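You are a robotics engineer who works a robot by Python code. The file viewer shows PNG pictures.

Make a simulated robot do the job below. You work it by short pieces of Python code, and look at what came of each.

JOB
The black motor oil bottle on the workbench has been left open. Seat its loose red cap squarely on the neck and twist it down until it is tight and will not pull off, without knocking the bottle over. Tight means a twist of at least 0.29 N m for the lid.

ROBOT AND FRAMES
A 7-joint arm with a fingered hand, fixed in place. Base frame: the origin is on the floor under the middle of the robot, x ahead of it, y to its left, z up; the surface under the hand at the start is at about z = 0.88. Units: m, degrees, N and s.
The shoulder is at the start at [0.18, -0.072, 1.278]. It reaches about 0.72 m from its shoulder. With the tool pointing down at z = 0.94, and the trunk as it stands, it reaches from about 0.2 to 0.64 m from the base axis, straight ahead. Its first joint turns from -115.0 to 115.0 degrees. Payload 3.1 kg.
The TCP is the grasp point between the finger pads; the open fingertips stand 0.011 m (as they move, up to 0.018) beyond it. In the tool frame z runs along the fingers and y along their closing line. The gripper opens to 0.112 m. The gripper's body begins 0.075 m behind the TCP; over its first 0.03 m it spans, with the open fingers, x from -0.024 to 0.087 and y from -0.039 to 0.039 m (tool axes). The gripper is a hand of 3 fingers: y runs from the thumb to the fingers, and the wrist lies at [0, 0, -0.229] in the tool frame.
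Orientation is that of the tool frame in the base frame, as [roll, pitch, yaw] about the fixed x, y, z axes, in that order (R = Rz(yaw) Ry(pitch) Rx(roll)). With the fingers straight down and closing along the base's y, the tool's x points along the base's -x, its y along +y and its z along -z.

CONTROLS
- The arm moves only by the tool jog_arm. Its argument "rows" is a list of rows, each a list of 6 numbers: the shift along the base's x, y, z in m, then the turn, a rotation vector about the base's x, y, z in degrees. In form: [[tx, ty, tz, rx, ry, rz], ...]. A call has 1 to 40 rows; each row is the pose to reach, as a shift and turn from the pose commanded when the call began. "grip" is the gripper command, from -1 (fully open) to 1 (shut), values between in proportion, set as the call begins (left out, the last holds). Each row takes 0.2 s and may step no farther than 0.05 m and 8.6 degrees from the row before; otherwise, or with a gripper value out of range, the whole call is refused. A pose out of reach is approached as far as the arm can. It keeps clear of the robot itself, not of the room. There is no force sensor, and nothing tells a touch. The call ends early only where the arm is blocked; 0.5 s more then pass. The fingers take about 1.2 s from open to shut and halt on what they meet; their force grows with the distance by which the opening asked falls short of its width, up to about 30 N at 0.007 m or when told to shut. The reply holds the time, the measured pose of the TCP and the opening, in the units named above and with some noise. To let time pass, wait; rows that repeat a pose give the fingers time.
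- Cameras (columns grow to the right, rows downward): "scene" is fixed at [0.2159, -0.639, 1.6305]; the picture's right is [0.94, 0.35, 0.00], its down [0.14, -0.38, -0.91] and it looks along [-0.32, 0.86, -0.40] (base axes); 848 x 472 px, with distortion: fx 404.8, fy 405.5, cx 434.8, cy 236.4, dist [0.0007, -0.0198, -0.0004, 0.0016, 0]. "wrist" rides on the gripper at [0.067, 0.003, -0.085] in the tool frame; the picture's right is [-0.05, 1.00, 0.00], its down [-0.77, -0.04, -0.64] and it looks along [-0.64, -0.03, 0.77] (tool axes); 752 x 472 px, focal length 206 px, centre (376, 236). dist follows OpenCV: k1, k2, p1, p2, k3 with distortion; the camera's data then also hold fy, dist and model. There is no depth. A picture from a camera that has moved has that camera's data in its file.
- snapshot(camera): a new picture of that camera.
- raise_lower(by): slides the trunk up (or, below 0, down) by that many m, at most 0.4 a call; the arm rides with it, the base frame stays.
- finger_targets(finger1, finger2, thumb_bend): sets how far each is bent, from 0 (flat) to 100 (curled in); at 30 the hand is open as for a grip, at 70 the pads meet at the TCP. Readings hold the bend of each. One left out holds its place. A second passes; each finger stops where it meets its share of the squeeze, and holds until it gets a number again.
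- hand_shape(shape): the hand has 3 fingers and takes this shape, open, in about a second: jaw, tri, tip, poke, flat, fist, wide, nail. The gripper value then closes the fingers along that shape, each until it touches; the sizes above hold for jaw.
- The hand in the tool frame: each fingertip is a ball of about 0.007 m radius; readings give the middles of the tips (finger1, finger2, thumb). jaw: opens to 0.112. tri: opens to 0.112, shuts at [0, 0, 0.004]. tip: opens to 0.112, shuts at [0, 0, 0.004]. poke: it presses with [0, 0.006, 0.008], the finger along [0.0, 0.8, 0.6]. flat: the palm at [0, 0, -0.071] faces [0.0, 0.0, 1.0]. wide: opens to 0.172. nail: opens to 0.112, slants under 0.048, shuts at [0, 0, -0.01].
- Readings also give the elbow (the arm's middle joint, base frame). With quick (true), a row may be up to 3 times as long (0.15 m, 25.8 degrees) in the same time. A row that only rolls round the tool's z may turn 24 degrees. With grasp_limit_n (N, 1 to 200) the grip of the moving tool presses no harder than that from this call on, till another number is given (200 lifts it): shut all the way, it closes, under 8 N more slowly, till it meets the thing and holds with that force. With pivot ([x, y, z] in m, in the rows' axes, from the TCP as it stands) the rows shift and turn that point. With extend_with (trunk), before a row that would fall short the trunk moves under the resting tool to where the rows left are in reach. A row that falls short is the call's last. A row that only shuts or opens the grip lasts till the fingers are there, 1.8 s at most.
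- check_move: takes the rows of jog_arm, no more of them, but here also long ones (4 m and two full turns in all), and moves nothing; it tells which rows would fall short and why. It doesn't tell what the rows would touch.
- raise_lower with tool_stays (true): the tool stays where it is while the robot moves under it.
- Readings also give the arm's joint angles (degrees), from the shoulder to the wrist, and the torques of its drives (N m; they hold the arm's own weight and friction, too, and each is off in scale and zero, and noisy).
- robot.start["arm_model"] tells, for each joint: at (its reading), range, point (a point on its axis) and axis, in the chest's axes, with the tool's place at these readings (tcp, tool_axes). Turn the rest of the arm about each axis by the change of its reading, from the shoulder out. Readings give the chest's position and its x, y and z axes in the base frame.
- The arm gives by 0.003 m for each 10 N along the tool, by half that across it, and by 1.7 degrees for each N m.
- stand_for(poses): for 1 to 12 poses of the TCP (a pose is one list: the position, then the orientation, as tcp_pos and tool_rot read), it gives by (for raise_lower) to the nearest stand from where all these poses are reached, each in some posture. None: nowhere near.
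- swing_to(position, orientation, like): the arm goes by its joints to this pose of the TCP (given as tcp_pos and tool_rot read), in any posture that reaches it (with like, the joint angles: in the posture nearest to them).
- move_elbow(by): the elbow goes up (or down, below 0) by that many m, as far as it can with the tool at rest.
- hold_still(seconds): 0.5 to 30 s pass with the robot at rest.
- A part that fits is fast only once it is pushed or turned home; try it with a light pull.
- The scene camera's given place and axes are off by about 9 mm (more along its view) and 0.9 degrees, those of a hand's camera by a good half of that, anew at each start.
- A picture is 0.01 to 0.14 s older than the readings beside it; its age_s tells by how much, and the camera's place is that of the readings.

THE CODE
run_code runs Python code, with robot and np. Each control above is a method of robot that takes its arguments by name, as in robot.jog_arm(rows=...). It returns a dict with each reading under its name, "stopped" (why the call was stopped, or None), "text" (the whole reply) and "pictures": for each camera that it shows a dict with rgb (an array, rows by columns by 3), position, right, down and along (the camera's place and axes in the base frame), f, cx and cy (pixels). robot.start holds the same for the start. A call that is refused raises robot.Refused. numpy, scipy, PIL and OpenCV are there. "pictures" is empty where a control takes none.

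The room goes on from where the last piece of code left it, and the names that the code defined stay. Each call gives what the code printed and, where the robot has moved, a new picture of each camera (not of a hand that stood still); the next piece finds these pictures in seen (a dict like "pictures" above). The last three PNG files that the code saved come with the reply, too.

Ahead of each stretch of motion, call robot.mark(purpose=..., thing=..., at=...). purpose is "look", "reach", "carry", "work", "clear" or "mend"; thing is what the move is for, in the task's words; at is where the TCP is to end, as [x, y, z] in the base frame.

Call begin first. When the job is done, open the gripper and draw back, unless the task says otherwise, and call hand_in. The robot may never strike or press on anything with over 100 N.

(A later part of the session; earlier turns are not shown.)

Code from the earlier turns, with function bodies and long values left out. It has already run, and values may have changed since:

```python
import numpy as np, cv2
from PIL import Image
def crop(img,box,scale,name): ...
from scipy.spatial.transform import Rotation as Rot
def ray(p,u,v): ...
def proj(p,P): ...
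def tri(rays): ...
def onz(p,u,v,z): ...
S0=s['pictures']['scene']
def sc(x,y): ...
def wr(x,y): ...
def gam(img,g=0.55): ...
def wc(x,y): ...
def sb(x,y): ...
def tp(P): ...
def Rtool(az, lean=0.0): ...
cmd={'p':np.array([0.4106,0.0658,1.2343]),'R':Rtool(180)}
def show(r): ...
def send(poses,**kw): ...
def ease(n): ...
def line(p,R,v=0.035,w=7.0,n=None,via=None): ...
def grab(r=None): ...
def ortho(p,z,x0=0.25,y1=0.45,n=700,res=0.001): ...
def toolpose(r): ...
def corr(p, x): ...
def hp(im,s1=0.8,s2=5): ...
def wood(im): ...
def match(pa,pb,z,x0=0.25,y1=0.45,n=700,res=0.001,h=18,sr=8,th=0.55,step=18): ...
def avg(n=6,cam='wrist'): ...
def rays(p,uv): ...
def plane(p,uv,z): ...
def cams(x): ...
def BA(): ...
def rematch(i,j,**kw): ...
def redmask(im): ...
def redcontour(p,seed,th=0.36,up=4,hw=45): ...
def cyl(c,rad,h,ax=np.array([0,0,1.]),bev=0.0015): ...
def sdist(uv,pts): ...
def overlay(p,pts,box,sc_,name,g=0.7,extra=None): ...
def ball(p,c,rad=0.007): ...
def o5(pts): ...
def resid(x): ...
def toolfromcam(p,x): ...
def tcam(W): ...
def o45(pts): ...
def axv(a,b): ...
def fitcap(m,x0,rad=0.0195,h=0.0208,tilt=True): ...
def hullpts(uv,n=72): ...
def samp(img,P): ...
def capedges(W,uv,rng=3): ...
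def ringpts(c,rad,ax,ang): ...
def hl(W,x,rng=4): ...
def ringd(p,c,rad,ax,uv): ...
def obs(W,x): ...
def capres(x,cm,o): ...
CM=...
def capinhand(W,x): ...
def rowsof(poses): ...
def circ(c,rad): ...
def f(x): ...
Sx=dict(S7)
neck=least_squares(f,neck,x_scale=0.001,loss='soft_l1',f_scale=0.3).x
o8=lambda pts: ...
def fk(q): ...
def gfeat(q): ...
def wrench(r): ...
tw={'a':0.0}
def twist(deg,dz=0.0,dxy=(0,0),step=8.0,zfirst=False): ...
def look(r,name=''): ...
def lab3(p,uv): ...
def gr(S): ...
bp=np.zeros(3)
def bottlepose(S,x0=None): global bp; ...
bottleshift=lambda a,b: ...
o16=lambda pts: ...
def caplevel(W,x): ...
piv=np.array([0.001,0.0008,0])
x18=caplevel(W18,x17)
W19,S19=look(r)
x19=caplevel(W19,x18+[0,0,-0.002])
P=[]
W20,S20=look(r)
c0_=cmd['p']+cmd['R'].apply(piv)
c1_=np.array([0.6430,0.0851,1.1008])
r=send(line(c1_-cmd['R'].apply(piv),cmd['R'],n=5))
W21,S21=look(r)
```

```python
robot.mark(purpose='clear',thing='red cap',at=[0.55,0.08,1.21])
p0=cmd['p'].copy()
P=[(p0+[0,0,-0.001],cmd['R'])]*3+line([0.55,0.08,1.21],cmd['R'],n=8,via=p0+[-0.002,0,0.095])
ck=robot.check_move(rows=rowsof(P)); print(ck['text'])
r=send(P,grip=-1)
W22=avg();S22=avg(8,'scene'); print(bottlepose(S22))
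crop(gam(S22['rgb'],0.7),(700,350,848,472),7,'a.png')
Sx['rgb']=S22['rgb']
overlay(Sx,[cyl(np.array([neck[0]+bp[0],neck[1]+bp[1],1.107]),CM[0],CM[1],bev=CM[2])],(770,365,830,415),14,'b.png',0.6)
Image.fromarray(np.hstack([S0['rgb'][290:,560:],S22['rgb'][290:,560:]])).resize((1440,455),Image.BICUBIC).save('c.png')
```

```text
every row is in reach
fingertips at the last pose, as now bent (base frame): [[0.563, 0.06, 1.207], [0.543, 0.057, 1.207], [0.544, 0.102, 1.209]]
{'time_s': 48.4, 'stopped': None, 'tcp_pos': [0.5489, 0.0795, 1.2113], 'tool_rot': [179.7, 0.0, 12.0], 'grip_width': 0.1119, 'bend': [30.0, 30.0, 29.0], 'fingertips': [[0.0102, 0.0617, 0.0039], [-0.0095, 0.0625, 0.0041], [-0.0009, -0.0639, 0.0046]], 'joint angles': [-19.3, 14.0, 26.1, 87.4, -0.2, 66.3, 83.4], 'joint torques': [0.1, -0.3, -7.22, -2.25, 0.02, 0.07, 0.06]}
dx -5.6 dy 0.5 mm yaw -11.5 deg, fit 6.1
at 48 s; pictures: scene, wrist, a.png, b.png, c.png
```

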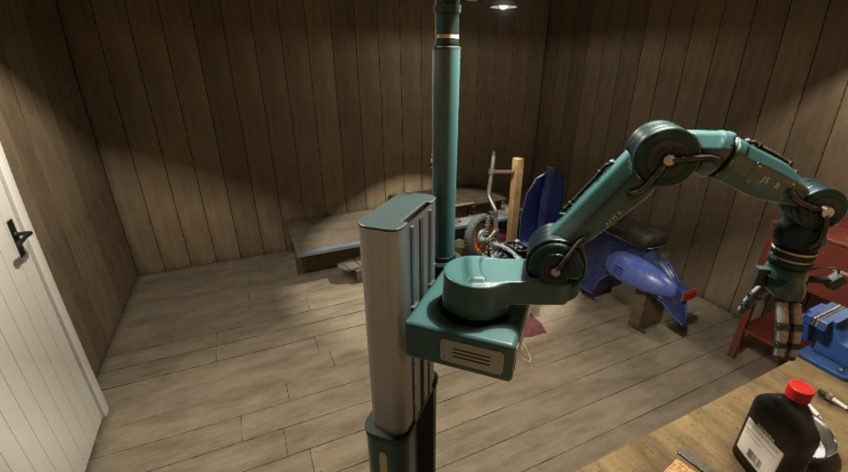

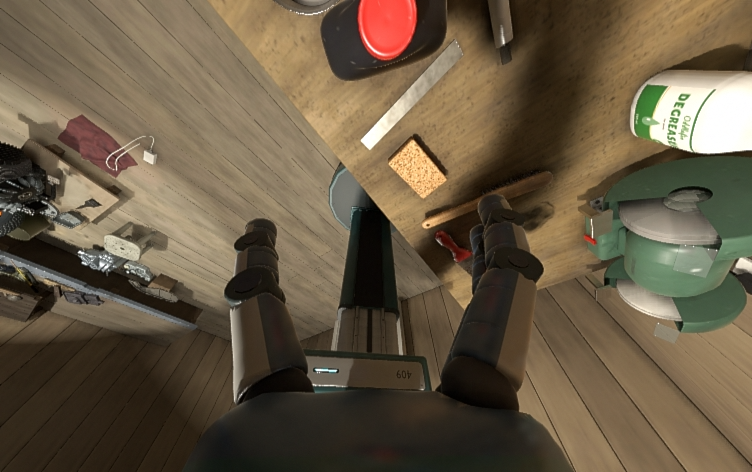

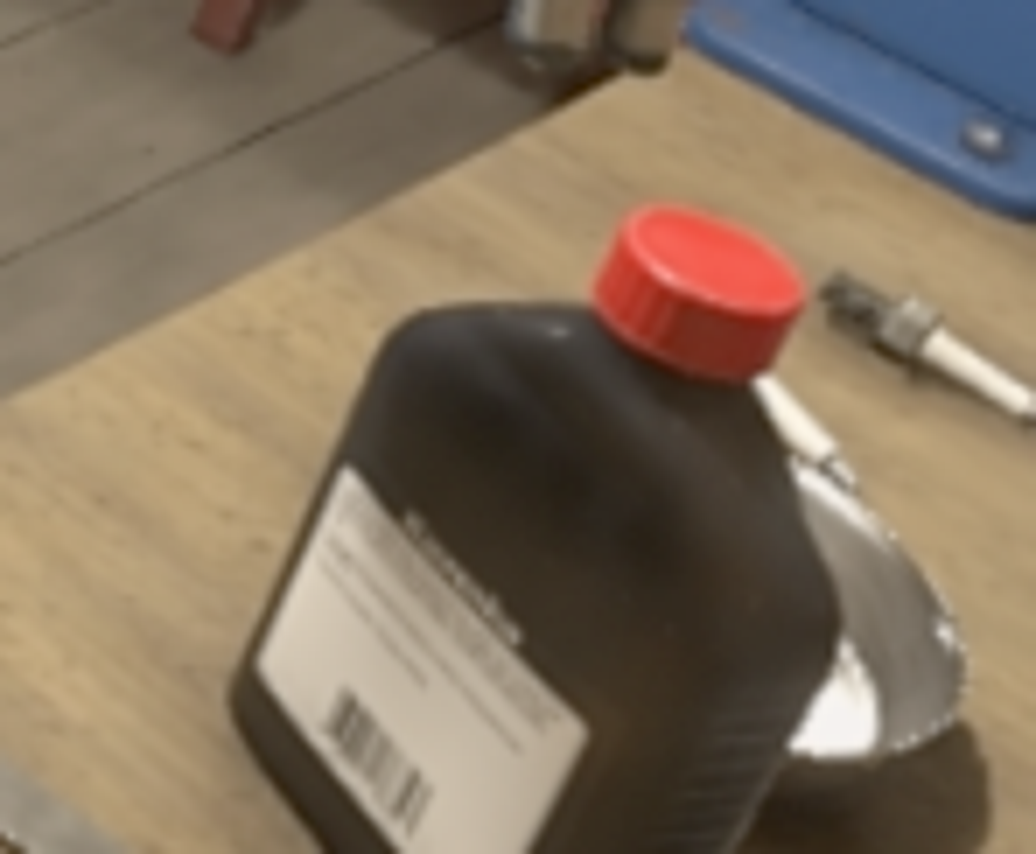

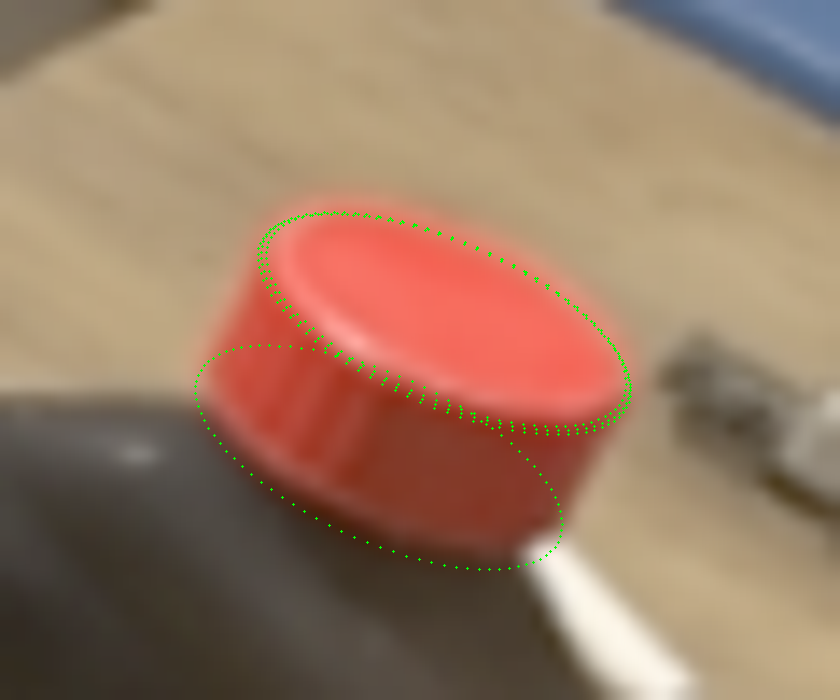

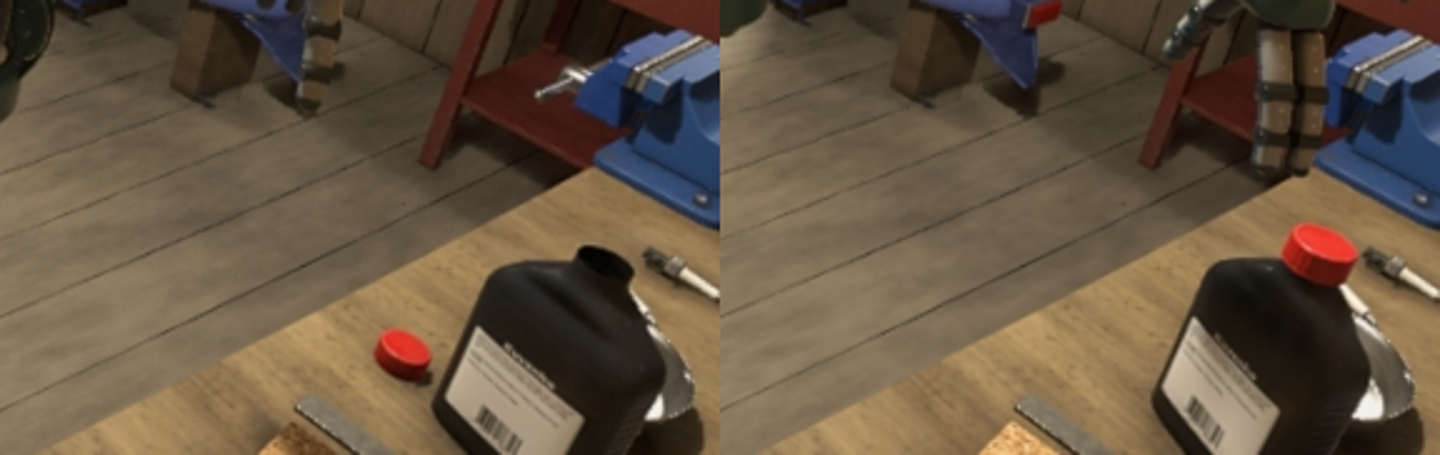

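Request:
hand_in()

```text
Handed in.
```

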